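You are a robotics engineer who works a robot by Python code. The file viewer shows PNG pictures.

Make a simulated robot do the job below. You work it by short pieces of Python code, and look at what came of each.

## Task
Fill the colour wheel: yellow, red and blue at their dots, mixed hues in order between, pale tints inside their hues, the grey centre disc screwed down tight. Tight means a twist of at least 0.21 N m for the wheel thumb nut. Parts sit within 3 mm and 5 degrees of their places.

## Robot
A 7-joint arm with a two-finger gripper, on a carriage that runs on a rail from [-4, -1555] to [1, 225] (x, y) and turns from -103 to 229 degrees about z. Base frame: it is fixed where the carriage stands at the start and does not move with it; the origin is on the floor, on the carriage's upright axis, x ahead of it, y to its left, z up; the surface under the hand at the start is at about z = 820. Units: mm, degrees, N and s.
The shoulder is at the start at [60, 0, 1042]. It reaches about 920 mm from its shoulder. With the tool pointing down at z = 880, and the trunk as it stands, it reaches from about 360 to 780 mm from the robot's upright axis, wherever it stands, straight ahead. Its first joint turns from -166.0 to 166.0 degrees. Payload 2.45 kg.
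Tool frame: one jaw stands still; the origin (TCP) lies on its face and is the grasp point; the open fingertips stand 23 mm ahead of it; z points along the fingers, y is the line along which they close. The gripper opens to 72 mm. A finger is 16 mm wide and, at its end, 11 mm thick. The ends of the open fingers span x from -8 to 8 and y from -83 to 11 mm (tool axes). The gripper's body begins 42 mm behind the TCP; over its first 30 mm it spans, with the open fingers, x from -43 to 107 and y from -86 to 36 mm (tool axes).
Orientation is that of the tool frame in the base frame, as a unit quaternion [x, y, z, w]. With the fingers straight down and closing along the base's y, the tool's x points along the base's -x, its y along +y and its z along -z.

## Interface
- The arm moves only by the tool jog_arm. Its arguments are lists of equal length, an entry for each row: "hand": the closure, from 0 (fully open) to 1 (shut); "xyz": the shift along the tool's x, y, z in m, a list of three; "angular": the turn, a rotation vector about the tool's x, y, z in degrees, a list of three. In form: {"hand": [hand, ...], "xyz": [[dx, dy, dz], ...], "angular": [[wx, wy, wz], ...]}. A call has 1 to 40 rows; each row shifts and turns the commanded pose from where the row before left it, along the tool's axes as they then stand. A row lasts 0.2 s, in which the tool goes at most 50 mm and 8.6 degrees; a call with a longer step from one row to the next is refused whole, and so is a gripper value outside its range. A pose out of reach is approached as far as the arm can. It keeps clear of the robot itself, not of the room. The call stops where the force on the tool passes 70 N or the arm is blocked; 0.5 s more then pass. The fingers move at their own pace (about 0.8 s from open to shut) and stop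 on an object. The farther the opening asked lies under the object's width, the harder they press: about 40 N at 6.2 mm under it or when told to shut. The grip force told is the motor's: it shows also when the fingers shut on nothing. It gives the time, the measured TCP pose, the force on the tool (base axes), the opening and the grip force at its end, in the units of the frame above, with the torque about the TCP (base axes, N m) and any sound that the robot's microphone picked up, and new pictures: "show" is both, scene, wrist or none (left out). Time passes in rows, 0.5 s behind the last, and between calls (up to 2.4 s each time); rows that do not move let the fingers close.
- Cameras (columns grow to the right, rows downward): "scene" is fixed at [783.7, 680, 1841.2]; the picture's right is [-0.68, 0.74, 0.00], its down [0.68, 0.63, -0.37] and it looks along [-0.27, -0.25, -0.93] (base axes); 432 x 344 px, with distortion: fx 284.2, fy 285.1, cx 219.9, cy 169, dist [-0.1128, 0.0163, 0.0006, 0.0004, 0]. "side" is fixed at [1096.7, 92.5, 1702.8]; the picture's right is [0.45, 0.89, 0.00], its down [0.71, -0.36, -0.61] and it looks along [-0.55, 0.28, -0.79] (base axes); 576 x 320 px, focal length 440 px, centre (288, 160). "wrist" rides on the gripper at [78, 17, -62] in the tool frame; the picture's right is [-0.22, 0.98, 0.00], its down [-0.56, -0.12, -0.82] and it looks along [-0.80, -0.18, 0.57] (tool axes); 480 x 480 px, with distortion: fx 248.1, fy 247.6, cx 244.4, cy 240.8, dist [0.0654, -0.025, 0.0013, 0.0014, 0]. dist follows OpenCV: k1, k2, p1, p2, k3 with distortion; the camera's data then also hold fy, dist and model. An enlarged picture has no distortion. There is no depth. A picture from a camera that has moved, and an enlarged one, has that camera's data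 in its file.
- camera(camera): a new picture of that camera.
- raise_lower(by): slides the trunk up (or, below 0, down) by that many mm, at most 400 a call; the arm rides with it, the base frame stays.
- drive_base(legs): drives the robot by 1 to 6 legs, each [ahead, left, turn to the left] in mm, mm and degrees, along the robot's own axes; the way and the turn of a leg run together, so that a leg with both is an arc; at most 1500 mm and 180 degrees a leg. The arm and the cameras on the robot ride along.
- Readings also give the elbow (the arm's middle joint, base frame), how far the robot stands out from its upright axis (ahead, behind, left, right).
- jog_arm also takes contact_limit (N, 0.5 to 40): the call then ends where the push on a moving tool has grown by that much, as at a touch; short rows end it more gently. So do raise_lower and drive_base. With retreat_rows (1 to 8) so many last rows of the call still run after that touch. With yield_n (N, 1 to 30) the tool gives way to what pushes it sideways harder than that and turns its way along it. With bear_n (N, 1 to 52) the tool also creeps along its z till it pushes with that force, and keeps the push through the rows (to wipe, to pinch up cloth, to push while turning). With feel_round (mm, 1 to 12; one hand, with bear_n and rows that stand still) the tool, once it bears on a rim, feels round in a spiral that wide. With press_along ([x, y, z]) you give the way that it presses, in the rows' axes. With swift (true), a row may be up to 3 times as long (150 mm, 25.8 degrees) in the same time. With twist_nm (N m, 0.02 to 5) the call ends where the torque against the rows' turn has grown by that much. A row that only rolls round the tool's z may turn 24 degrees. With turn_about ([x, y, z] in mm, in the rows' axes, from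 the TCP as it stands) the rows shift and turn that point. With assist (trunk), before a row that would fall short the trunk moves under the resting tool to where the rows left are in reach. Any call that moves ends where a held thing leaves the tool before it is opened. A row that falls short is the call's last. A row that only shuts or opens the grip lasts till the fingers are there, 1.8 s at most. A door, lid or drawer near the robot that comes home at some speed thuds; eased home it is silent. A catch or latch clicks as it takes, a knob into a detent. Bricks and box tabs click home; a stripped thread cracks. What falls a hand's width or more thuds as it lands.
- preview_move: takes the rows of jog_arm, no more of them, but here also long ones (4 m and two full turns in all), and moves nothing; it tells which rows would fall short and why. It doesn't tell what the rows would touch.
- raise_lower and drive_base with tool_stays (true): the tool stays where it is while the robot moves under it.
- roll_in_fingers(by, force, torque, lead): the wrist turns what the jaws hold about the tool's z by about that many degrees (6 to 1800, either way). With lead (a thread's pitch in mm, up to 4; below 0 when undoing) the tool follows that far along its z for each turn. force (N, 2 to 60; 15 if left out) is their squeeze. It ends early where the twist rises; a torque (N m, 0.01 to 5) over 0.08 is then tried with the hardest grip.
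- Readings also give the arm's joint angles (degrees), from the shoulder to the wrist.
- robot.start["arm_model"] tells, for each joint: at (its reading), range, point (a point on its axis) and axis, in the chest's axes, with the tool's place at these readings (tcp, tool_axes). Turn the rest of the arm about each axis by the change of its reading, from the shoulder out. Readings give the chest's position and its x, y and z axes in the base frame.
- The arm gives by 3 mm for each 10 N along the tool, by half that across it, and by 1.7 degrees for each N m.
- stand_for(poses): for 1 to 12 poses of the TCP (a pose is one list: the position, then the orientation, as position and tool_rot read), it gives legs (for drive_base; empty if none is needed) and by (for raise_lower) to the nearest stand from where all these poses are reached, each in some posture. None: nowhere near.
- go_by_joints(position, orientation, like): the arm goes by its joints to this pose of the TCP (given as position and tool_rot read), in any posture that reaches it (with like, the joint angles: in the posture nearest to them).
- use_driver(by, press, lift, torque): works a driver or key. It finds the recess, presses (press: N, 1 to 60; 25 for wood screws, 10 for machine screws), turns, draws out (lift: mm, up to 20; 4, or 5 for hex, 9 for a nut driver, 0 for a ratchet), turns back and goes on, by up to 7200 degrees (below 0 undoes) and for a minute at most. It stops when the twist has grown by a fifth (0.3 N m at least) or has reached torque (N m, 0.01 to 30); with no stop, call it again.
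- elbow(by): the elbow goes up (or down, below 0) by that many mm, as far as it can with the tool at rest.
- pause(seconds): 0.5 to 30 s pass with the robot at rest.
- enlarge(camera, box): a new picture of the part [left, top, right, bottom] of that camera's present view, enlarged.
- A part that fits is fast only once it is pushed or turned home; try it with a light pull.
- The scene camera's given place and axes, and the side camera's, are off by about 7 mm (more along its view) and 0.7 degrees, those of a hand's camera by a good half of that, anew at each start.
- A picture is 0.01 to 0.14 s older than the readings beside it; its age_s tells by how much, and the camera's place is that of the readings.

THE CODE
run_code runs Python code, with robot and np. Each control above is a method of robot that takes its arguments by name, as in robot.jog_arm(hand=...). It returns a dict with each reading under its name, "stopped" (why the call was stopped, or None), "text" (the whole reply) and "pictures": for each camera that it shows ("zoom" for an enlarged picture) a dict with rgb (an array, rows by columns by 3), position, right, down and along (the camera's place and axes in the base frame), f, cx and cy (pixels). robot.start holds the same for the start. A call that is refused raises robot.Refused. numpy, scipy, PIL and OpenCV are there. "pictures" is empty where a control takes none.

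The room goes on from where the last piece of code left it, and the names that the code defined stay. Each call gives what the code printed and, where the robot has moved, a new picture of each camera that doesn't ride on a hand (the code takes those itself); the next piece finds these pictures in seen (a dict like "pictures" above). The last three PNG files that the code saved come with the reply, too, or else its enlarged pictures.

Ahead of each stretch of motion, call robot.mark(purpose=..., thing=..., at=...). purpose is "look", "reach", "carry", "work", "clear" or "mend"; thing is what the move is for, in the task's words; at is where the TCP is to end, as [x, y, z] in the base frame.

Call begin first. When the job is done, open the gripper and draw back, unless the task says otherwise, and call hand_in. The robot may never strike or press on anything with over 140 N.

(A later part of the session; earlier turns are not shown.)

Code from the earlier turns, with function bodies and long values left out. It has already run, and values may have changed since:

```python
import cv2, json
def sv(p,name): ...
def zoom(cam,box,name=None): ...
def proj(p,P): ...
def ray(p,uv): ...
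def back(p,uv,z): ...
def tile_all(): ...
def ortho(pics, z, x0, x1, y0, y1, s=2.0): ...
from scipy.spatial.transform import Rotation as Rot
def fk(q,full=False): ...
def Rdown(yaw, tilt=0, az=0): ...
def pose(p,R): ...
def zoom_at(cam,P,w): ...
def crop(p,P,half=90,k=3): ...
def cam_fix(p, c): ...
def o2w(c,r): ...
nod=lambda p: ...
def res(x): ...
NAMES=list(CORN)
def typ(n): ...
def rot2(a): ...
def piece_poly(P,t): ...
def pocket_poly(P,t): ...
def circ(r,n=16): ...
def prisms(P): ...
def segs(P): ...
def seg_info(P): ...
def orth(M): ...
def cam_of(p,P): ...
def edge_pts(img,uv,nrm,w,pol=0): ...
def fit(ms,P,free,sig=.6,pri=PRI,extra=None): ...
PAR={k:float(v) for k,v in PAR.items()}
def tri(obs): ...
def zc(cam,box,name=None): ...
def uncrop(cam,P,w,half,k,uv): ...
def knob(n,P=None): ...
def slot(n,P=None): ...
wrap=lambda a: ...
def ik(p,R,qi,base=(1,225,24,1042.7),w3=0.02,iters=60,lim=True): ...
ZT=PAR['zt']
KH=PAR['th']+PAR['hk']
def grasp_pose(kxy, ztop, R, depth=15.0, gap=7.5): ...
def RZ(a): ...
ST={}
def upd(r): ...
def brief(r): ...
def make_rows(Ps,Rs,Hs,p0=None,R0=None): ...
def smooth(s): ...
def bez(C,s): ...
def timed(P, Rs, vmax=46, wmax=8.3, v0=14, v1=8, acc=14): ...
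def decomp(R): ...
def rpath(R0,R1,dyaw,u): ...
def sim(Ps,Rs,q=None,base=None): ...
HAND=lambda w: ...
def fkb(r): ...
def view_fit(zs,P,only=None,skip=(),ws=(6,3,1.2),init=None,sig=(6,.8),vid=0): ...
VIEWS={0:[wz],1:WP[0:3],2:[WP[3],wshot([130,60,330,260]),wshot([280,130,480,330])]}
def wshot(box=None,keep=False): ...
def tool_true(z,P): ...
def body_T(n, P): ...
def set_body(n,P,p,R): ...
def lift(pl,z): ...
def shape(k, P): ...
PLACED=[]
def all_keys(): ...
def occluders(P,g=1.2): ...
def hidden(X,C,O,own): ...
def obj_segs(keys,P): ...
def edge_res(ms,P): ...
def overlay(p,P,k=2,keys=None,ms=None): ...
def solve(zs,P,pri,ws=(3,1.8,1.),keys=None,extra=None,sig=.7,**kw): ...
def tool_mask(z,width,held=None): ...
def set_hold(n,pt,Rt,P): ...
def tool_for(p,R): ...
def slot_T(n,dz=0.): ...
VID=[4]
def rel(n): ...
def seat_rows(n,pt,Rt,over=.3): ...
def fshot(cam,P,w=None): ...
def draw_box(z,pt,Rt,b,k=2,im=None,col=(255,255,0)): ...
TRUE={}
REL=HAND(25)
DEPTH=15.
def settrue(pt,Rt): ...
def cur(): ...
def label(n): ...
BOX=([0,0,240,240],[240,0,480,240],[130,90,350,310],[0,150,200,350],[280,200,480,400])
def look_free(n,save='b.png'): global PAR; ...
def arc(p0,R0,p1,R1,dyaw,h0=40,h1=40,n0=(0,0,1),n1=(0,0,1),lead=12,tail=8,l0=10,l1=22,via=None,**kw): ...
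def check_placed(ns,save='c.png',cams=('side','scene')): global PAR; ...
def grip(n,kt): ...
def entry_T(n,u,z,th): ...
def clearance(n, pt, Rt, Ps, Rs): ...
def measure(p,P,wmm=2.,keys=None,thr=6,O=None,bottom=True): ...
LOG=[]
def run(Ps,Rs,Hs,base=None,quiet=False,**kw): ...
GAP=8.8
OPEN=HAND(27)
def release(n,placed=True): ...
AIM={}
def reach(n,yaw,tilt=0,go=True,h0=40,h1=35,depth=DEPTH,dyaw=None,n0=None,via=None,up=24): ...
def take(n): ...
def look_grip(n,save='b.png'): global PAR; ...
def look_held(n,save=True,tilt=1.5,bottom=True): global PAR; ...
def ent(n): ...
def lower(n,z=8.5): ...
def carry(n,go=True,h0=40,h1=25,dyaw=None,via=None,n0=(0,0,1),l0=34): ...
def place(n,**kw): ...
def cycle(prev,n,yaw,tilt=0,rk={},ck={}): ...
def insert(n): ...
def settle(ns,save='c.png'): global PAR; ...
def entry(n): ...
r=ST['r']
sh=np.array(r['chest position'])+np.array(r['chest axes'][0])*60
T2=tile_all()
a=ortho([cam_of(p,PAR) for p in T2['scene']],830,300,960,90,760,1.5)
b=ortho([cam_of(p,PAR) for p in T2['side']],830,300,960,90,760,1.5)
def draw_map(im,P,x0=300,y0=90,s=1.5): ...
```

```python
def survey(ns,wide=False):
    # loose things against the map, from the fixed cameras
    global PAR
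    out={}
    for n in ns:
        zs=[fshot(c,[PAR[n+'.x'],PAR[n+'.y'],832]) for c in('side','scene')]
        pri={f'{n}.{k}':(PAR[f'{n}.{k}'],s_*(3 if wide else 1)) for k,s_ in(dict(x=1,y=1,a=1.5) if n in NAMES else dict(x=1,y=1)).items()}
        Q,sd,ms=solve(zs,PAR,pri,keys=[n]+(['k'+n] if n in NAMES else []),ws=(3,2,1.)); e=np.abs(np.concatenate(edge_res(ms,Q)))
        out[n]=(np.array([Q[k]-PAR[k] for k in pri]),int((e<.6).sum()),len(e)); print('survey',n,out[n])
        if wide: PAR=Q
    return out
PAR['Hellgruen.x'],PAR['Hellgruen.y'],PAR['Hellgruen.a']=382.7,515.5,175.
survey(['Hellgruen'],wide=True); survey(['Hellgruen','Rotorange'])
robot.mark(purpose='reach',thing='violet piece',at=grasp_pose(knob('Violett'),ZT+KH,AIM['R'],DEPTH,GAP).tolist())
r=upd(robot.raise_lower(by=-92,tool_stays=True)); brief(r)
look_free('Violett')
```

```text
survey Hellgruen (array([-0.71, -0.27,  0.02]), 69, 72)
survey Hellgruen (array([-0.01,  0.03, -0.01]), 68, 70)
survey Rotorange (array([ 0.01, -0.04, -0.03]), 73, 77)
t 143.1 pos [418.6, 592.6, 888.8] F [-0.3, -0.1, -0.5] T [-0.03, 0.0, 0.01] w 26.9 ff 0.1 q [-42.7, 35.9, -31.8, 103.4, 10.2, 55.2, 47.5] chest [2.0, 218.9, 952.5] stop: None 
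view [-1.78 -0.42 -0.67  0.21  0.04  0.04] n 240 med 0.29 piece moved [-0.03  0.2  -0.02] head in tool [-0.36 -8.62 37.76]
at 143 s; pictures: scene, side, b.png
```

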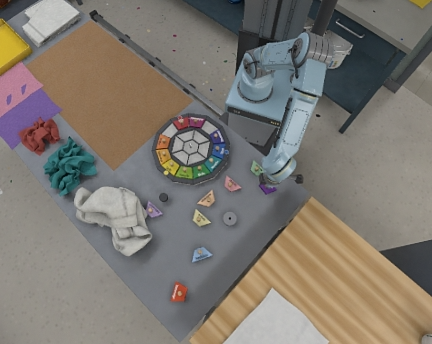

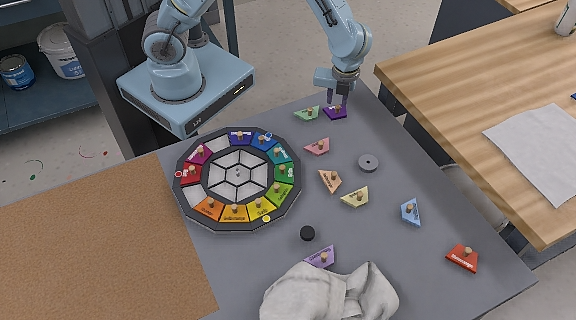

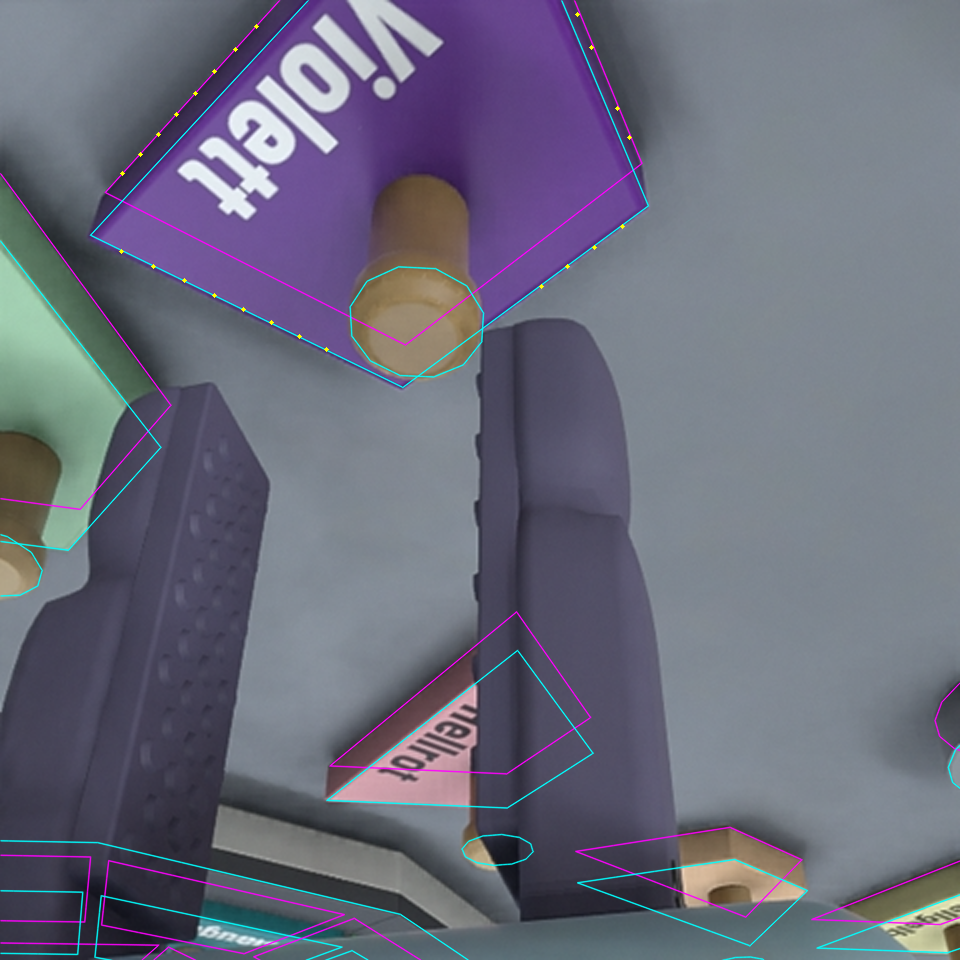

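```python
take('Violett'); place('Violett')
```

```text
t 144.8 pos [416.9, 591.7, 858.7] F [0.1, 0.5, -0.2] T [0.03, 0.0, -0.01] w 14.0 ff 12.9 q [-41.6, 38.5, -30.2, 104.6, 13.2, 51.6, 47.2] chest [2.0, 219.0, 952.6] stop: None 
   err [-0.46 -1.04 -1.83] [-0.11  0.04  0.12]
view [-0.71  0.83  0.3   0.04  0.08 -0.09] piece moved [ 0.29  0.74  0.21 -0.03  0.14 -0.1 ] n 64 head in tool [-0.64 -7.07  8.89]
carry Violett 13 rows; turn 15 q end [ 12.  17. -10. 133.  -7.  43.  13.] J7 range 11.0 52.0 clear (17.7, 10.25) every row is in reach
t 147.8 pos [389.3, 260.3, 889.8] F [0.4, -0.2, -0.2] T [-0.02, -0.02, -0.03] w 13.6 ff 19.1 q [-10.6, 20.5, -36.5, 131.7, 5.0, 46.6, -1.7] chest [1.9, 218.9, 952.0] stop: None 
   err [ 3.52 -1.6   1.51] [-0.38 -0.08 -0.15]
  view [-0.59  1.72  0.17  0.08  0.09 -0.11] sd [0.09 0.12 0.12] n 613 med 0.15 | in-hand change [ 0.09 -0.17  0.05 -0.1  -0.46 -0.13] n 59
hover error [ 2.68 -0.01  1.57] [-0.28  0.02 -0.25]
  view [-0.3   1.42  0.47  0.06  0.1  -0.08] sd [0.1  0.12 0.12] n 487 med 0.13 | in-hand change [-0.02  0.24  0.02  0.15  0.45 -0.15] n 56
rim error [-0.78  0.64  0.15] F [0.2, -0.9, -0.5]
t 150.5 pos [386.2, 262.0, 872.0] F [-0.7, -0.4, 1.8] T [-0.02, -0.01, -0.02] w 14.1 ff 18.9 q [-8.4, 19.8, -33.6, 136.7, 14.2, 33.5, -3.3] chest [0.7, 218.1, 951.7] stop: None 
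   err [ 0.47  0.2  -0.17] [ 0.13 -0.06 -0.07]
  view [ 0.04  0.51  0.84  0.11  0.03 -0.12] sd [0.08 0.11 0.11] n 544 med 0.15 | in-hand change [-0.09 -0.3   0.03  0.67 -0.47  0.21] n 15
Violett piece - slot [0.32 0.56 1.07] [-0.29  0.28  0.55]
SEATED
at 150 s; pictures: scene, side, b.png, a.png
```

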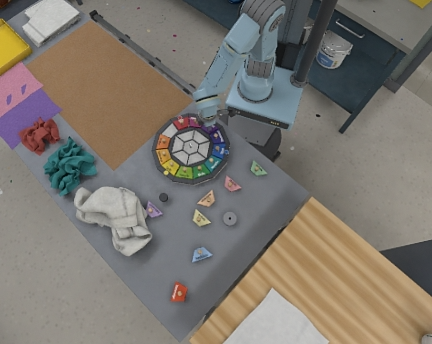

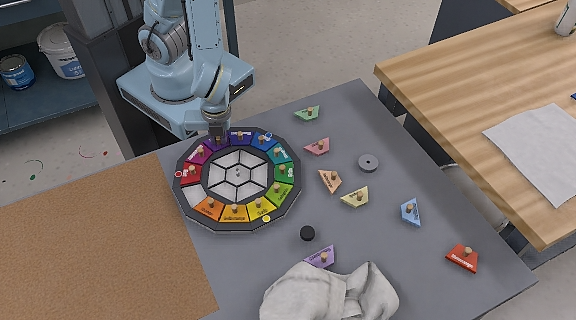

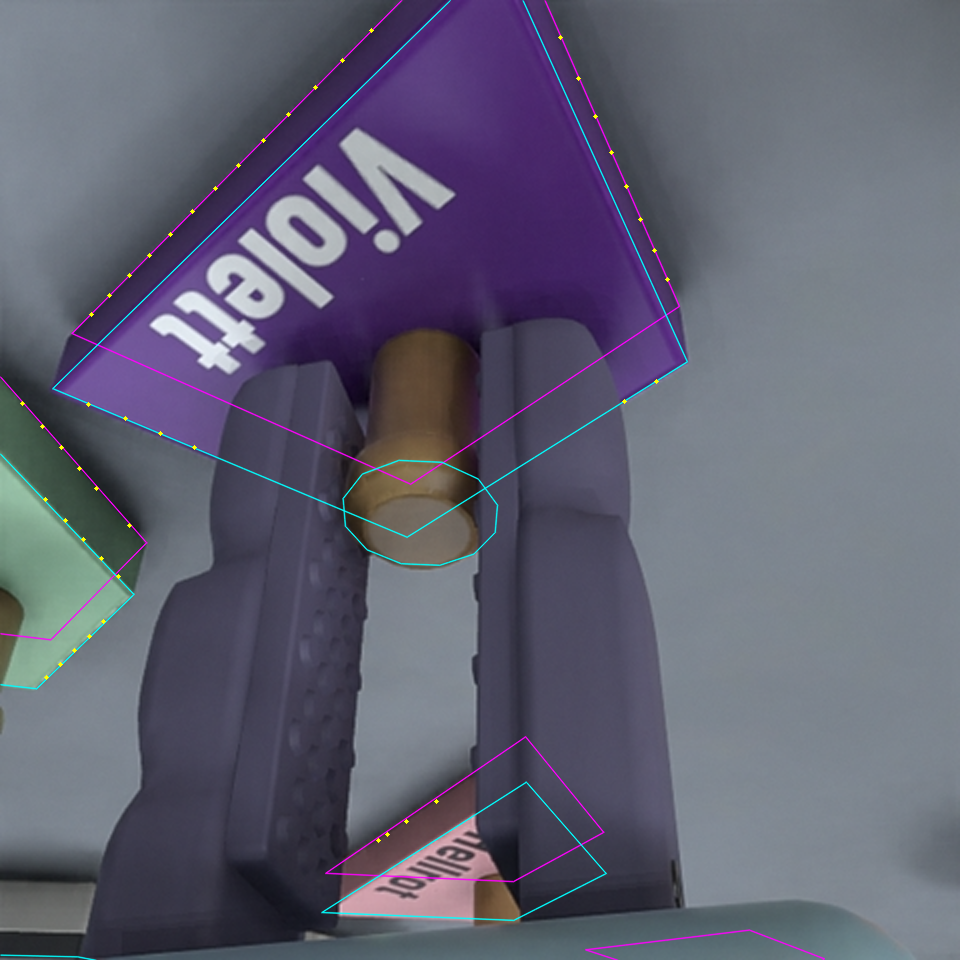

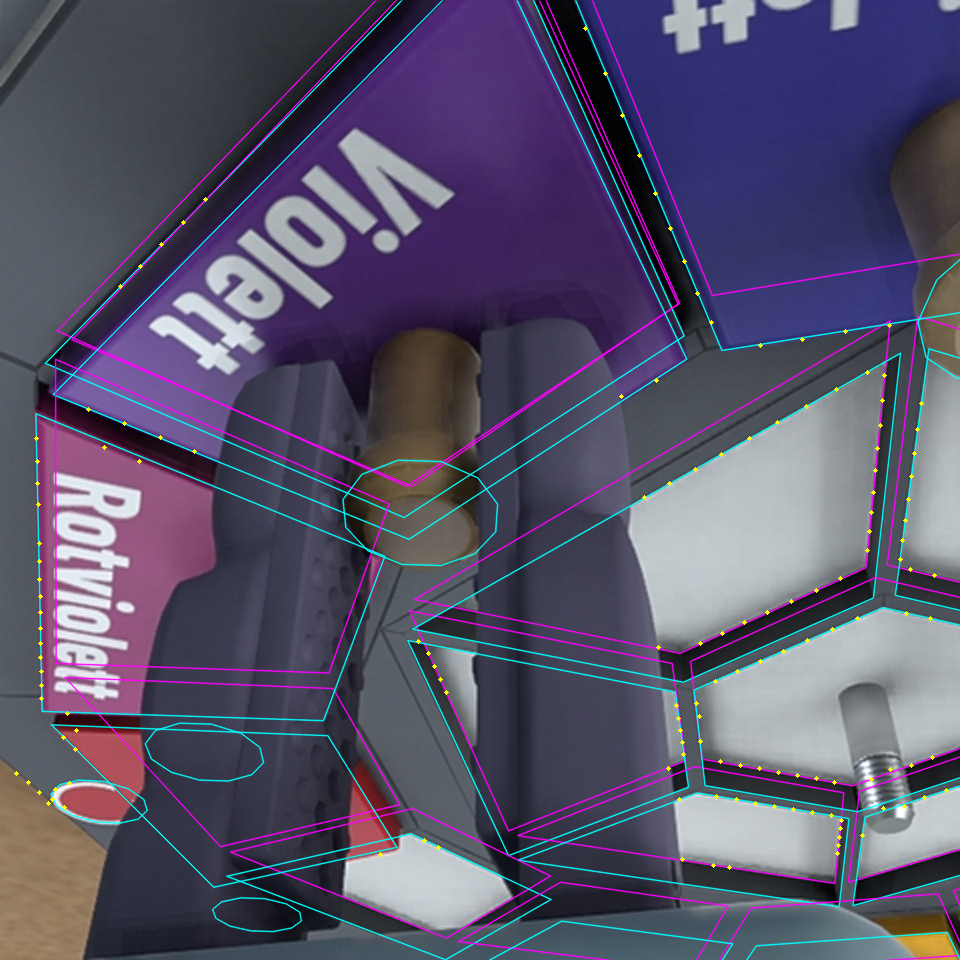

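```python
def Rw(yaw,tilt,az): return Rdown(yaw,tilt,az)
def body_pts():
    # sample points on the hand and wrist, tool frame
    P=[[x,y,z] for x in(-8,8) for y in(-40,11) for z in(23,0,-42)]
    P+=[[x,y,z] for x in(-19,19) for y in np.linspace(-86,36,7) for z in(-42,-80)]
    P+=[[-43,y,z] for y in(-22,0,22) for z in(-42,-60,-80,-100)]
    P+=[[87,20,-54],[107,20,-68]]
    a=np.radians(np.arange(0,360,30))
    for z,r_ in((-85,37),(-112,37),(-135,38),(-160,46),(-182,52),(-200,50)): P+=np.c_[r_*np.cos(a),r_*np.sin(a),np.full(12,z)].tolist()
    return np.array(P,float)
BP=body_pts()
def hand_clear(p,R,skip=()):
    X=BP@R.T+p; out={'table':(X[:,2]-ZT).min()}
    for m in NAMES:
        if m in skip: continue
        k=knob(m); dh=(np.linalg.norm(X[:,:2]-k,axis=1)-7.5-6).clip(0); out[m]=np.hypot(dh,(X[:,2]-(ZT+PAR[m+'.z']+KH)).clip(0)).min()
    out['bench']=np.hypot((729-X[:,1]).clip(0),(X[:,2]-888).clip(0)).min()
    k=min(out,key=out.get); return k,round(out[k],1),round(out['table'],1)
n='Rotorange'; sh=np.array([56.5,242.6,952.]); OFF=np.array([2.5,-.5,0])
def far_pose(t,az=29,fz=19.,fx=-3.,gap=9.):
    R=Rdown(az-180,t,az); return np.r_[knob(n),ZT+KH-3.5]-R@[fx,-gap,fz],R
for az in(24,27,29):
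  for t in(70,72,74):
    p,R=far_pose(t,az); w=p+OFF-R[:,2]*181.6; q,e=ik(p+OFF,R,[0,85,0,18,20,14,150],ST['base'],w3=.3,lim=False)
    print(az,t,'D',np.linalg.norm(w-sh).round(1),q.round(0),round(e,1),hand_clear(p,R,[n]))
```

```text
24 70 D 734.2 [ -0.  84.  -6.  19.  21.   8. 161.] 0.0 ('Hellblau', np.float64(9.6), np.float64(11.7))
24 72 D 732.2 [  1.  83.  -0.  23.  25.   3. 154.] 0.0 ('table', np.float64(9.2), np.float64(9.2))
24 74 D 730.4 [  2.  82.   8.  26.  24.  -2. 150.] 0.0 ('Hellblau', np.float64(5.4), np.float64(6.8))
27 70 D 735.2 [  2.  85.   1.  16.  22.  11. 150.] 0.0 ('Hellblau', np.float64(11.1), np.float64(11.7))
27 72 D 733.1 [  2.  83.   5.  22.  40.   5. 131.] 0.0 ('table', np.float64(9.2), np.float64(9.2))
27 74 D 731.4 [  5.  83.  20.  25.  16.  -0. 143.] 0.1 ('table', np.float64(6.8), np.float64(6.8))
29 70 D 736.2 [  2.  87.   0.  12.  28.  15. 143.] 0.5 ('table', np.float64(11.7), np.float64(11.7))
29 72 D 734.1 [  3.  84.   4.  20.  48.   9. 121.] 0.0 ('table', np.float64(9.2), np.float64(9.2))
29 74 D 732.4 [ 5. 84. 15. 23. 66.  4. 95.] 0.3 ('table', np.float64(6.8), np.float64(6.8))
at 150 s; pictures: none, as the robot has not moved
```

```python
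OFF=np.array([2.3,-.7,0]); AZ=26.5
release('Violett')
pt,Rt=cur(); pg,Rg=far_pose(72,AZ); ph=pg+[-4,-2,32]
s=np.linspace(0,1,500); a=pt+[0,0,14]
P=np.vstack([np.linspace(pt,a,20)[:-1],bez([a,a+[0,0,35],a+[0,0,70],ph+[-170,-110,70],ph+[-30,-16,22],ph],s)])
rr=np.linalg.norm(P[:,:2]-sh[:2],axis=1); rh=rr[-1]; L=np.r_[0,np.cumsum(np.linalg.norm(np.diff(P,axis=0),axis=1))]
from scipy.interpolate import PchipInterpolator
tl=PchipInterpolator([0,335,450,600,750,830,875,rh,rh+50],[0,0,6,20,37,50,61.5,72,72])(rr)
y0=decomp(Rt)[0]; x=np.clip((L-20)/(L[-1]-20-70),0,1); yw=y0+(AZ-180-y0)*(.8*x+.2*smooth(x))
RR=np.array([Rdown(y_,t_,AZ) for y_,t_ in zip(yw,tl)]); RR[0]=Rt
Ps,Rs=timed(P,RR,v0=12,v1=5,acc=10); Qs,E=sim(Ps+OFF,Rs)
for p_,R_,q_,e_ in zip(Ps,Rs,Qs,E): print(p_.round(0),q_.round(0),round(e_,1),hand_clear(p_,R_,['Violett','Rotorange']))
Hs=np.r_[REL,REL,np.linspace(REL,HAND(30),len(Ps)-2)]
print(robot.preview_move(**make_rows(Ps,Rs,Hs,pt,Rt))['text'])
print(robot.preview_move(**make_rows(list(Ps)+[(ph+pg)/2,pg],list(Rs)+[Rg,Rg],np.r_[Hs,Hs[-2:]],pt,Rt))['text'])
```

```text
t 151.4 pos [387.4, 264.4, 873.4] F [0.0, 0.5, -0.4] T [0.0, 0.02, 0.01] w 24.9 ff 0.0 q [-9.0, 19.8, -33.7, 136.5, 14.0, 33.8, -2.7] chest [0.7, 218.3, 951.6] stop: None 
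   err [ 0.43  0.09 -0.82] [-0.13  0.01  0.04]
[387. 264. 889.] [ -8.  17. -33. 136.   9.  36.   1.] 0.0 ('Rotviolett', np.float64(18.6), np.float64(45.8))
[395. 270. 912.] [ -9.  15. -32. 133.   3.  41.   9.] 0.0 ('Blauviolett', np.float64(25.6), np.float64(68.1))
[421. 288. 926.] [ -8.  15. -30. 128.   1.  45.  19.] 0.0 ('Blauviolett', np.float64(39.4), np.float64(81.6))
[450. 308. 933.] [ -8.  18. -27. 123.   1.  47.  28.] 0.0 ('Blauviolett', np.float64(46.1), np.float64(87.5))
[477. 326. 937.] [ -7.  20. -25. 118.   2.  47.  37.] 0.0 ('Blaugruen', np.float64(50.7), np.float64(90.0))
[504. 345. 939.] [ -7.  22. -23. 113.   4.  48.  45.] 0.0 ('Gruen', np.float64(52.1), np.float64(91.1))
[529. 362. 941.] [ -6.  24. -22. 109.   5.  47.  54.] 0.0 ('Blaugruen', np.float64(45.6), np.float64(91.0))
[554. 379. 941.] [ -6.  27. -21. 105.   7.  46.  62.] 0.0 ('Gruen', np.float64(44.3), np.float64(89.9))
[578. 396. 941.] [ -6.  29. -20. 101.   9.  45.  70.] 0.0 ('Gruen', np.float64(45.5), np.float64(88.3))
[602. 412. 941.] [ -6.  32. -19.  97.  11.  44.  78.] 0.0 ('Gruen', np.float64(62.0), np.float64(86.5))
[626. 428. 940.] [ -6.  34. -18.  93.  13.  42.  85.] 0.0 ('Hellorange', np.float64(56.0), np.float64(84.6))
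[650. 445. 938.] [ -6.  37. -18.  89.  15.  41.  93.] 0.0 ('Hellorange', np.float64(52.0), np.float64(82.7))
[675. 462. 936.] [ -6.  40. -18.  84.  17.  40. 101.] 0.0 ('Hellgelb', np.float64(52.2), np.float64(80.9))
[699. 478. 934.] [ -6.  43. -18.  79.  19.  38. 108.] 0.0 ('Hellgelb', np.float64(47.3), np.float64(79.2))
[724. 495. 931.] [ -5.  46. -17.  74.  22.  37. 116.] 0.0 ('Hellgelb', np.float64(53.6), np.float64(77.5))
[749. 512. 927.] [ -5.  50. -17.  68.  24.  35. 123.] 0.0 ('Hellblau', np.float64(49.7), np.float64(75.9))
[775. 529. 923.] [ -5.  54. -17.  62.  27.  32. 131.] 0.0 ('Hellblau', np.float64(42.3), np.float64(74.2))
[800. 546. 918.] [ -4.  58. -16.  56.  29.  29. 138.] 0.0 ('Hellblau', np.float64(47.6), np.float64(72.5))
[825. 563. 912.] [ -3.  63. -15.  49.  32.  25. 144.] 0.0 ('Hellblau', np.float64(53.0), np.float64(70.4))
[847. 577. 905.] [ -2.  67. -12.  42.  34.  20. 144.] 0.0 ('Hellblau', np.float64(43.6), np.float64(65.2))
[864. 588. 899.] [ -0.  71.  -7.  36.  36.  13. 142.] 0.0 ('Hellblau', np.float64(41.6), np.float64(59.3))
[875. 594. 894.] [  4.  75.   8.  34.  36.   2. 134.] 0.0 ('Hellblau', np.float64(32.8), np.float64(46.9))
[881. 598. 890.] [  3.  77.   9.  30.  36.   2. 133.] 0.0 ('Hellblau', np.float64(28.0), np.float64(41.2))
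every row is in reach
every row is in reach
at 151 s; pictures: scene, side
```

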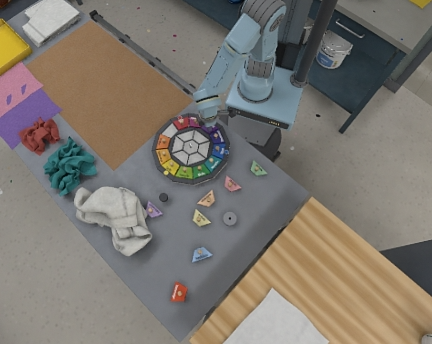

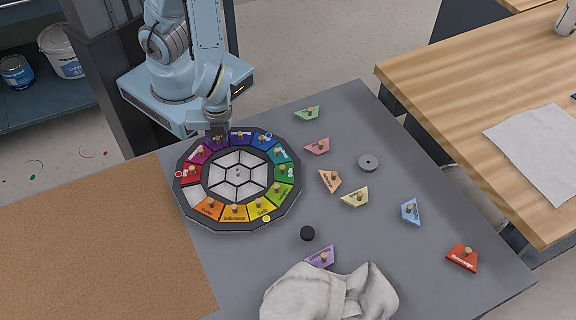

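```python
ph=pg+[-9,-4.5,34]
P=np.vstack([np.linspace(pt,a,20)[:-1],bez([a,a+[0,0,35],a+[0,0,70],ph+[-170,-110,70],ph+[-30,-16,22],ph],s)])
rr=np.linalg.norm(P[:,:2]-sh[:2],axis=1); rh=rr[-1]; L=np.r_[0,np.cumsum(np.linalg.norm(np.diff(P,axis=0),axis=1))]
tl=PchipInterpolator([0,335,450,600,750,830,875,rh,rh+50],[0,0,6,20,37,50,61.5,68,80])(rr)
x=np.clip((L-20)/(L[-1]-20-70),0,1); yw=y0+(AZ-180-y0)*(.8*x+.2*smooth(x))
RR=np.array([Rdown(y_,t_,AZ) for y_,t_ in zip(yw,tl)]); RR[0]=Rt
Ps,Rs=timed(P,RR,v0=12,v1=5,acc=10); Qs,E=sim(Ps+OFF,Rs); print(Qs[-3:].round(0))
Hs=np.r_[REL,REL,np.linspace(REL,HAND(30),len(Ps)-2)]
pv=robot.preview_move(**make_rows(Ps,Rs,Hs,pt,Rt))['text']; assert pv.startswith('every'),pv
robot.mark(purpose='reach',thing=label('Rotorange'),at=pg.tolist()); r=run(Ps,Rs,Hs,base=(pt,Rt)); print(r['text'])
def look_free(n,save='b.png',init=(-1.5,.7,0),k=2):
    global PAR
    VID[0]+=1; v=VID[0]; zs=[wshot(list(b)) for b in BOX]
    for z in zs: z['id']=v
    pri={f'v{v}.{i}':((list(init)+[0,0,0])[i],1.5 if i<3 else .12) for i in range(6)}; Q=dict(PAR); Q.update({k_:pri[k_][0] for k_ in pri})
    Q,sd,ms=solve(zs,Q,pri,keys=[k_ for k_ in all_keys() if k_[0]!='k' and k_!='nut'],ws=(3,1.8,.9))
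    pr2={f'{n}.{k_}':(Q[f'{n}.{k_}'],s_) for k_,s_ in (dict(x=1,y=1,a=1.5) if n in NAMES else dict(x=1,y=1)).items()}; Q0=dict(Q)
    Q,sd2,ms2=solve(zs,Q,pr2,keys=[n],ws=(1.5,.8))
    PAR=Q; VIEWS[v]=zs; pt,Rt=tool_true(zs[0],Q); settrue(pt,Rt); kt=Rt.T@(np.r_[knob(n),ZT+KH-2.5]-pt) if n in NAMES else Rt.T@(np.r_[PAR[n+'.x'],PAR[n+'.y'],ZT+PAR[n+'.z']+PAR[n+'.h']]-pt)
    e=np.abs(np.concatenate(edge_res(ms2,Q))); good=int((e<.7).sum())
    print('  view',np.array([Q[k_] for k_ in pri]),'n',sum(len(m['i']) for m in ms),'med',np.median(abs(np.concatenate(edge_res(ms,Q)))).round(2),'piece moved',np.array([Q[k_]-Q0[k_] for k_ in pr2]),'good',good,'of',len(e),'head in tool',kt)
    if save: sv(overlay(zs[2],PAR,k,ms=ms2),save)
    assert good>=12 and good>.5*len(e)
    return kt
look_free('Rotorange',init=(-2.3,.7,0)); settle(['Violett'])
z=fshot('side',[780,560,870],200); sv(cv2.resize(z['rgb'],None,fx=2,fy=2,interpolation=cv2.INTER_CUBIC),'a.png')
```

```text
[[ -1.  70.  -9.  38.  34.  16. 144.]
 [  0.  73.  -4.  34.  35.  10. 142.]
 [  1.  76.  -1.  31.  36.   8. 140.]]
t 156.6 pos [877.3, 596.4, 892.5] F [0.2, -0.2, 0.2] T [-0.03, -0.02, 0.03] w 30.2 ff 0.1 q [-7.4, 79.5, -41.1, 29.1, 86.8, 20.1, 120.3] chest [0.9, 218.3, 952.0] stop: None 
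   err [1.35 1.04 0.74] [ 0.07  0.21 -0.2 ]
time_s: 156.6
position: [877.3, 596.4, 892.5]
tool_rot: [0.808, 0.188, 0.543, -0.128]
contact_force: [0.2, -0.2, 0.2]
torque: [-0.03, -0.02, 0.03]
width: 30.2
finger_force: 0.1
joint angles: [-7.4, 79.5, -41.1, 29.1, 86.8, 20.1, 120.3]
elbow: [413.6, 430.1, 1001.1]
joints allow a turn about the tool's z of: [50.0, -290.0]
trunk travel left (down, up): [-434.0, 156.0]
robot x, y, heading: [3.3, 218.7, 23.8]
stands out: [979.0, 912.0, 248.0, 1863.0]
chest position: [0.9, 218.3, 952.0]
chest axes: [[0.9161, 0.4011, -0.0001], [-0.4011, 0.9161, 0.0], [0.0001, 0.0, 1.0]]
  view [-2.79  1.01 -2.27 -0.01  0.02 -0.01] n 64 med 0.08 piece moved [-0.   -0.    0.05] good 66 of 66 head in tool [-26.83  -6.48  40.72]
placed Violett xya [ 0.39  0.46 -0.01] free z rx ry [ 0.32 -0.07 -0.23]
at 157 s; pictures: scene, side, b.png, c.png, a.png
```

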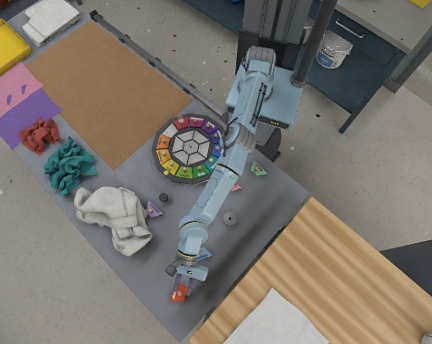

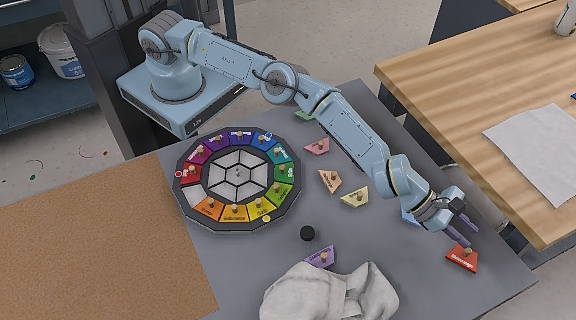

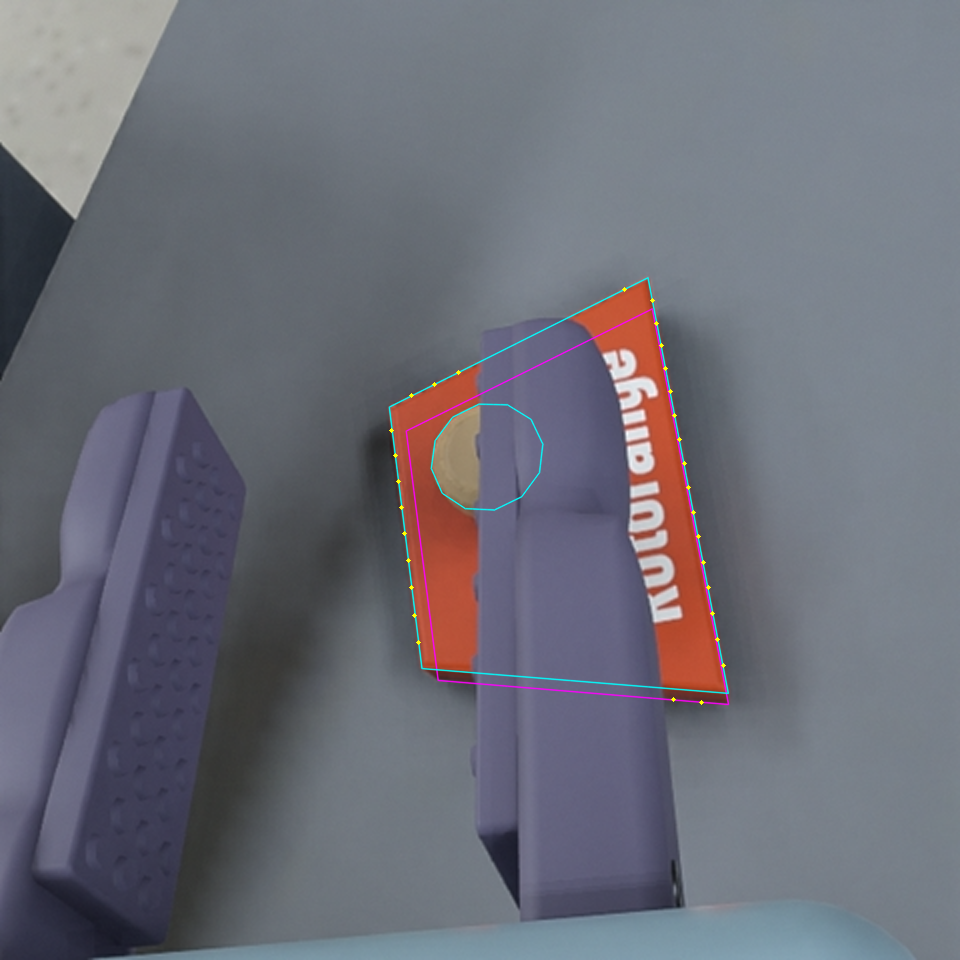

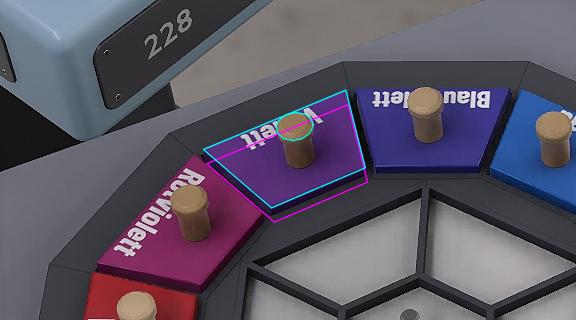

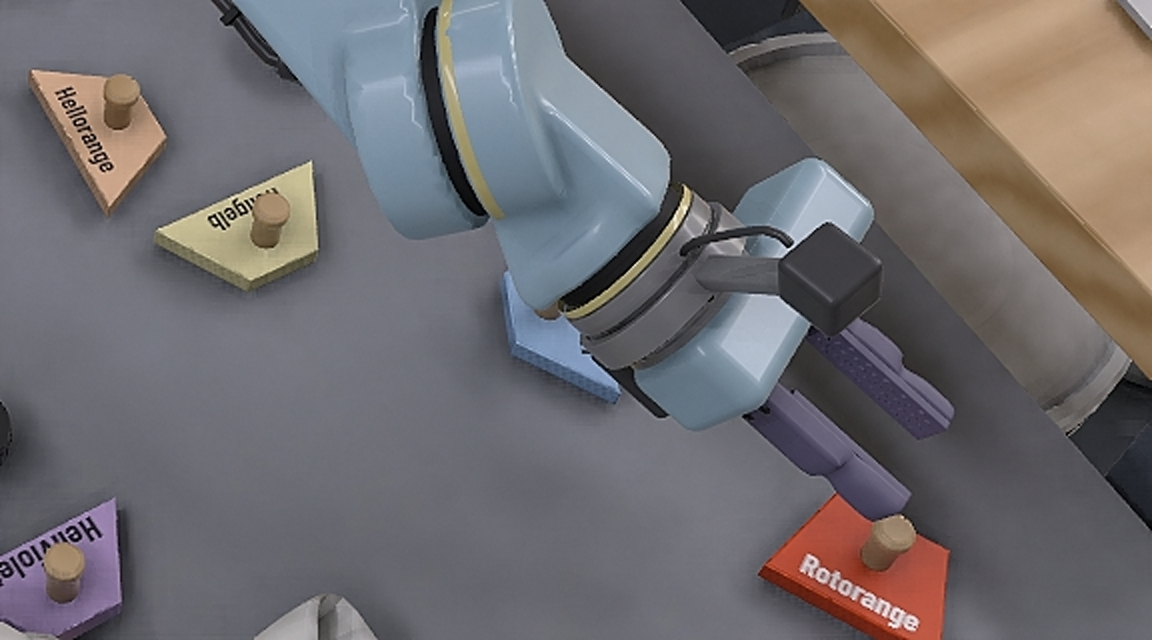

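```python
pt,Rt=cur(); print('true',pt,'hover err',pt-ph)
def world_links(q):
    p,R,pts,axs=fk(q,True); C=np.array(ST['r']['chest axes']).T; c=np.array(ST['r']['chest position']); return pts@C.T+c,axs@C.T
pts,axs=world_links(ST['q']); print(pts.round(0),axs[4:].round(2))
for t in(69,70,71,72,73):
    pg,Rg=far_pose(t,AZ); s=np.linspace(0,1,60); P=bez([pt,np.r_[pg[:2],pt[2]-6],pg+[0,0,10],pg],s); Ps,Rs=timed(P,rpath(Rt,Rg,0,np.clip(s*1.5,0,1)),vmax=5,v0=5,v1=3)
    q,e=ik(pg+(ST['p']-pt),Rg,ST['q'],ST['base'],w3=0.,lim=False)
    print(t,q.round(0),round(e,1),hand_clear(pg,Rg,['Rotorange']),robot.preview_move(**make_rows(Ps,Rs,[HAND(30)]*len(Ps),pt,Rt))['text'][:120])
print(world_links(q)[0].round(0))
```

```text
true [874.49 597.39 890.22] hover err [-1.46  2.03 -1.53]
[[  56.  242.  784.]
 [  56.  242.  952.]
 [ 158.  304.  974.]
 [ 415.  429.  998.]
 [ 515.  476. 1005.]
 [ 726.  521.  961.]
 [ 784.  550.  934.]] [[ 0.96  0.2  -0.2 ]
 [ 0.47  0.72  0.5 ]
 [ 0.83  0.41 -0.38]]
69 [ -3.  89. -51.  12.  77.  20. 142.] 0.4 ('Hellblau', np.float64(10.9), np.float64(12.9)) every row is in reach
70 [ -4.  87. -45.  17.  84.  18. 130.] 0.0 ('Hellblau', np.float64(10.7), np.float64(11.7)) every row is in reach
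71 [ -4.  86. -40.  20.  89.  15. 120.] 0.0 ('table', np.float64(10.4), np.float64(10.4)) every row is in reach
72 [ -4.  85. -35.  22.  96.  14. 110.] 0.0 ('table', np.float64(9.2), np.float64(9.2)) every row is in reach
73 [ -4.  84. -31.  24. 103.  13. 100.] 0.0 ('table', np.float64(8.0), np.float64(8.0)) every row is in reach
[[ 56. 242. 784.]
 [ 56. 242. 952.]
 [163. 299. 965.]
 [425. 414. 961.]
 [525. 463. 967.]
 [731. 519. 913.]
 [791. 549. 892.]]
at 157 s; pictures: scene, side
```

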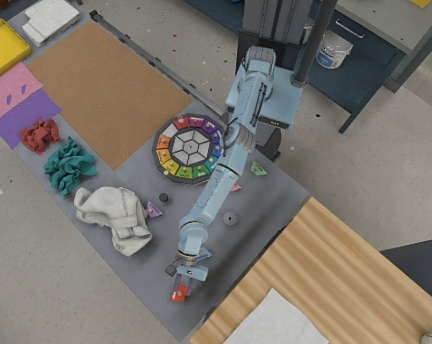

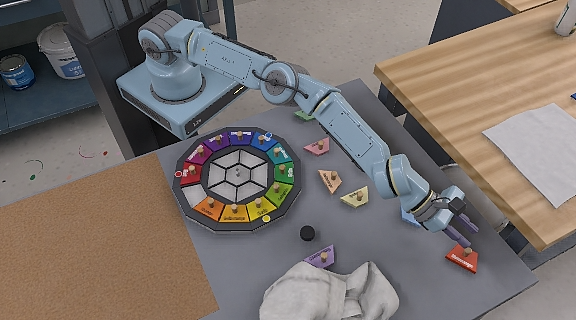

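```python
pg,Rg=far_pose(71.3,AZ,fz=18.,fx=-2.5,gap=10); s=np.linspace(0,1,60); P=bez([pt,np.r_[pg[:2],pt[2]-6],pg+[0,0,10],pg],s); Ps,Rs=timed(P,rpath(Rt,Rg,0,np.clip(s*1.5,0,1)),vmax=5,v0=5,v1=3)
pv=robot.preview_move(**make_rows(Ps,Rs,[HAND(30)]*len(Ps),pt,Rt))['text']; assert pv.startswith('every'),pv
r=run(Ps,Rs,[HAND(30)]*len(Ps),base=(pt,Rt),contact_limit=5)
kt=look_free('Rotorange',init=(-2.5,.8,-1)); print(TRUE['p']-pg, hand_clear(*cur(),['Rotorange']))
z=fshot('side',[800,570,860],200); sv(cv2.resize(z['rgb'],None,fx=2,fy=2,interpolation=cv2.INTER_CUBIC),'a.png')
```

```text
t 159.5 pos [888.0, 595.6, 858.3] F [-0.1, 0.4, -0.4] T [0.0, -0.02, 0.01] w 30.2 ff 0.0 q [-2.8, 88.2, -44.4, 13.5, 81.0, 16.5, 133.2] chest [1.2, 218.0, 947.8] stop: None 
   err [ 1.81 -3.76  1.13] [-0.05 -0.14  0.2 ]
  view [-1.75  1.98 -0.81  0.01 -0.02  0.02] n 75 med 0.07 piece moved [ 0.   -0.   -0.08] good 80 of 80 head in tool [ -1.7  -11.56  18.48]
[ 0.08 -1.75  0.34] ('table', np.float64(9.4), np.float64(9.4))
at 160 s; pictures: scene, side, b.png, a.png
```

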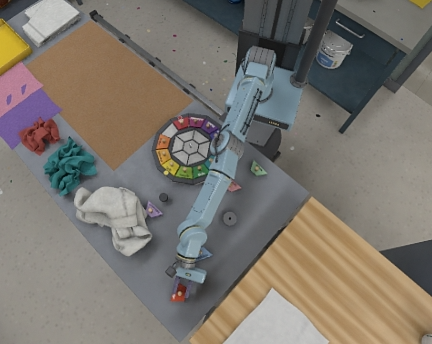

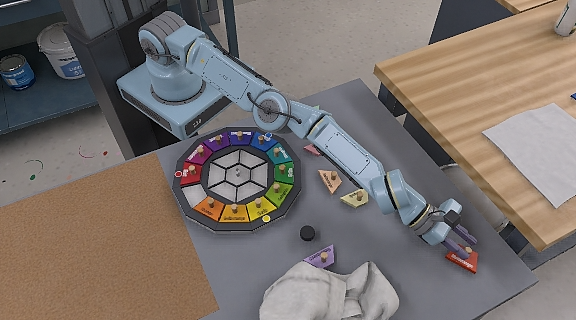

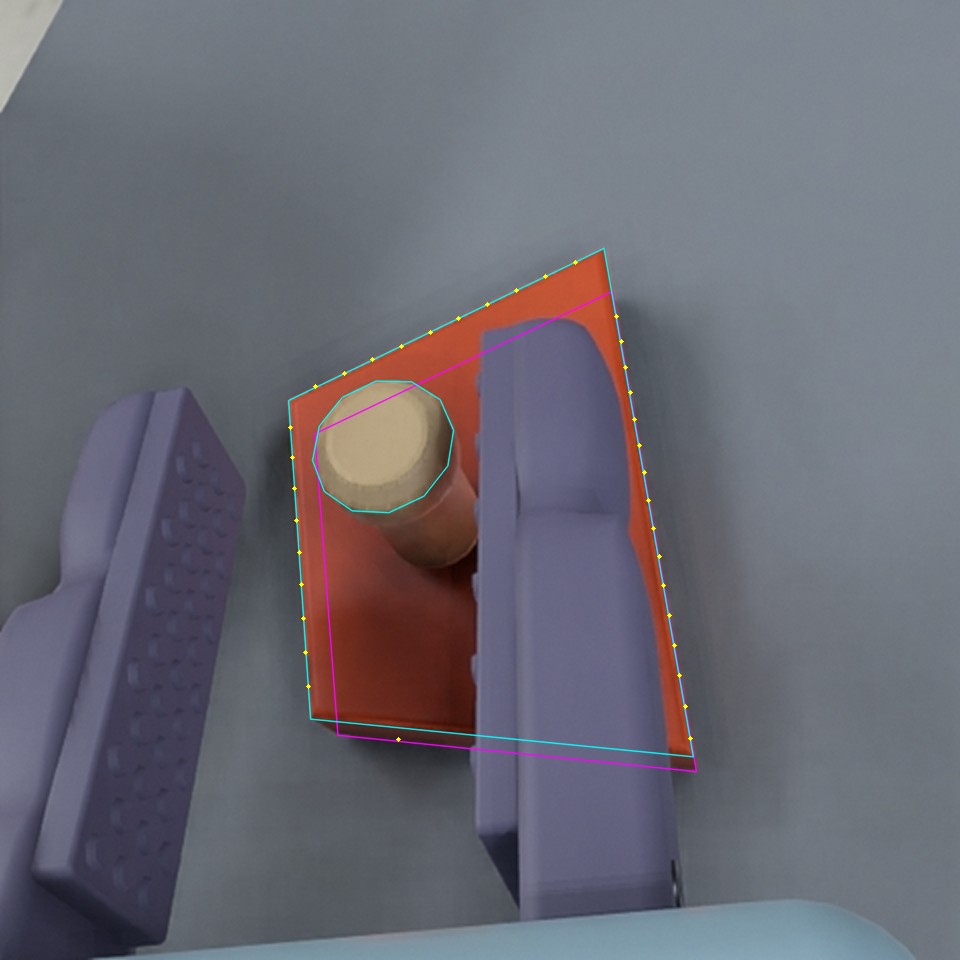

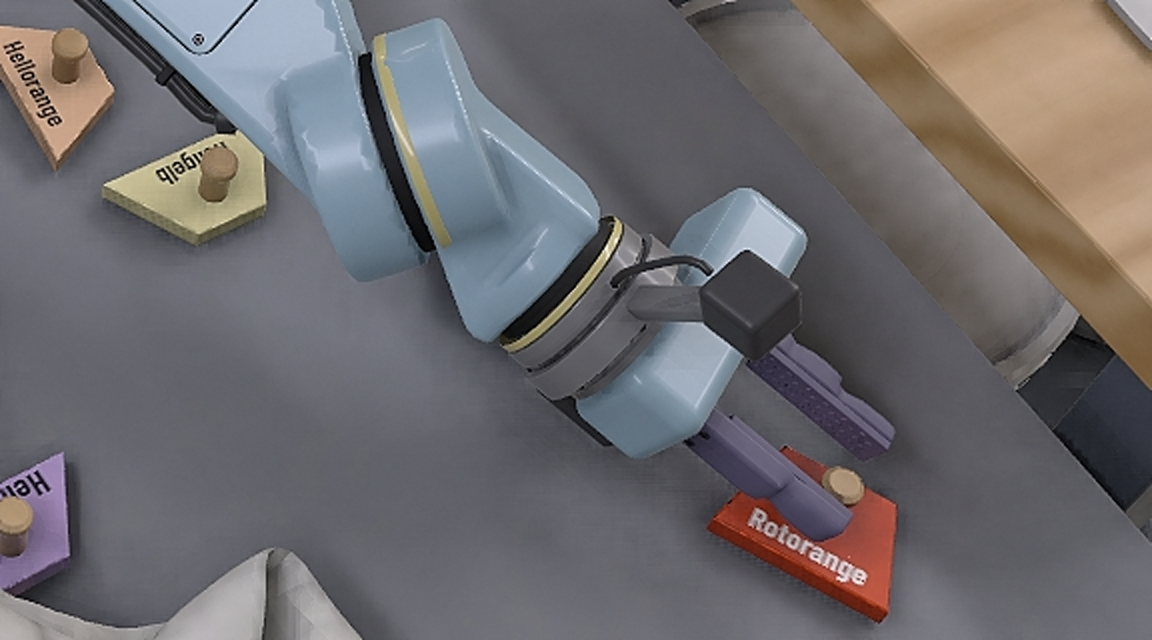

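```python
pt,Rt=cur(); shf=Rt[:,1]*(kt[1]+7.7); robot.mark(purpose='reach',thing=label(n),at=(pt+shf).tolist())
r=run([pt+shf,pt+shf],[Rt,Rt],[HAND(20),HAND(10)],base=(pt,Rt)); look_grip(n)
pt,Rt=cur(); pb,Rb=body_T(n,PAR)
def put_pose(kxy,daz):
    a=PAR[n+'.a']+daz; c=np.array(kxy)-rot2(a)@[PAR['H.k'],0]; return tool_for(np.r_[c,ZT],RZ(a))
for kxy,daz in(((808,466),4),((808,466),10)):
    p1,R1=put_pose(kxy,daz); Ps,Rs=arc(pt,Rt,p1+[0,0,12],R1,daz,h0=22,h1=22,lead=25,tail=10,l0=26,l1=16,v0=8,v1=5,acc=8,vmax=32); Qs,E=sim(Ps+OFF,Rs)
    for p_,R_,q_,e_ in zip(Ps,Rs,Qs,E): print(p_.round(0),q_.round(0),round(e_,1),hand_clear(p_,R_,[n]))
    print(hand_clear(p1,R1,[n]),clearance(n,pt,Rt,Ps,Rs),robot.preview_move(**make_rows(list(Ps)+[p1],list(Rs)+[R1],[HAND(10)]*(len(Ps)+1),pt,Rt))['text'])
```

```text
t 161.1 pos [886.6, 599.2, 859.4] F [0.5, 0.8, 0.3] T [-0.04, -0.02, -0.01] w 13.3 ff 23.9 q [-3.8, 87.3, -42.7, 16.1, 84.8, 15.8, 128.1] chest [0.5, 218.2, 948.7] stop: None 
   err [ 2.05 -1.87  1.89] [ 0.05 -0.07  0.05]
view [-1.86  1.54 -0.57  0.02  0.04  0.01] piece moved [ 1.26 -0.94  0.29  0.01 -0.09 -0.04] n 58 head in tool [-2.73 -6.66 19.55]
[885. 601. 870.] [ -4.  83. -32.  23.  87.  14. 115.] 0.0 ('Hellblau', np.float64(13.4), np.float64(22.0))
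[885. 601. 888.] [ -4.  81. -30.  23.  81.  14. 119.] 0.0 ('Hellblau', np.float64(28.8), np.float64(40.4))
[874. 583. 901.] [ -1.  72. -12.  39. 109.  11.  75.] 0.0 ('Hellblau', np.float64(38.0), np.float64(53.2))
[859. 557. 905.] [ -3.  67. -19.  52. 126.  21.  56.] 0.0 ('Hellblau', np.float64(42.3), np.float64(57.4))
[843. 531. 907.] [ -3.  63. -21.  61. 131.  28.  47.] 0.0 ('Hellblau', np.float64(49.9), np.float64(58.9))
[828. 505. 907.] [ -2.  60. -20.  69. 132.  33.  40.] 0.0 ('Hellblau', np.float64(49.7), np.float64(58.8))
[814. 481. 905.] [ -0.  57. -19.  75. 131.  38.  35.] 0.0 ('Hellblau', np.float64(56.5), np.float64(56.9))
[803. 462. 901.] [  2.  55. -17.  79. 131.  41.  31.] 0.0 ('table', np.float64(52.7), np.float64(52.7))
[796. 451. 890.] [  3.  55. -15.  82. 131.  43.  27.] 0.0 ('table', np.float64(42.3), np.float64(42.3))
[796. 451. 878.] [  4.  56. -14.  82. 132.  44.  25.] 0.0 ('table', np.float64(30.0), np.float64(30.0))
[796. 451. 871.] [  5.  57. -12.  82. 133.  44.  23.] 0.0 ('table', np.float64(22.7), np.float64(22.7))
('table', np.float64(10.7), np.float64(10.7)) (69.3, 5.75) every row is in reach
[885. 601. 870.] [ -4.  83. -32.  23.  87.  14. 115.] 0.0 ('Hellblau', np.float64(13.4), np.float64(22.0))
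[885. 601. 888.] [ -4.  81. -30.  23.  81.  14. 119.] 0.0 ('Hellblau', np.float64(28.8), np.float64(40.4))
[874. 583. 901.] [ -1.  72. -12.  39. 107.  12.  75.] 0.0 ('Hellblau', np.float64(38.4), np.float64(53.2))
[859. 557. 905.] [ -2.  67. -16.  51. 123.  21.  56.] 0.0 ('Hellblau', np.float64(43.9), np.float64(57.4))
[844. 530. 907.] [ -1.  63. -16.  60. 125.  29.  47.] 0.0 ('Hellblau', np.float64(49.8), np.float64(58.9))
[829. 504. 907.] [  1.  60. -15.  68. 124.  35.  41.] 0.0 ('Hellblau', np.float64(50.4), np.float64(58.8))
[815. 480. 905.] [  4.  57. -14.  73. 123.  39.  36.] 0.0 ('table', np.float64(56.9), np.float64(56.9))
[804. 461. 901.] [  6.  56. -12.  77. 121.  43.  33.] 0.0 ('table', np.float64(52.7), np.float64(52.7))
[798. 450. 890.] [  8.  56. -11.  80. 120.  45.  29.] 0.0 ('Hellgelb', np.float64(39.6), np.float64(42.3))
[798. 450. 878.] [  9.  57.  -9.  79. 121.  46.  27.] 0.0 ('Hellgelb', np.float64(29.6), np.float64(30.0))
[798. 450. 871.] [  9.  57.  -8.  79. 121.  46.  26.] 0.0 ('table', np.float64(22.7), np.float64(22.7))
('table', np.float64(10.7), np.float64(10.7)) (70.0, 5.5) every row is in reach
at 161 s; pictures: scene, side, b.png
```

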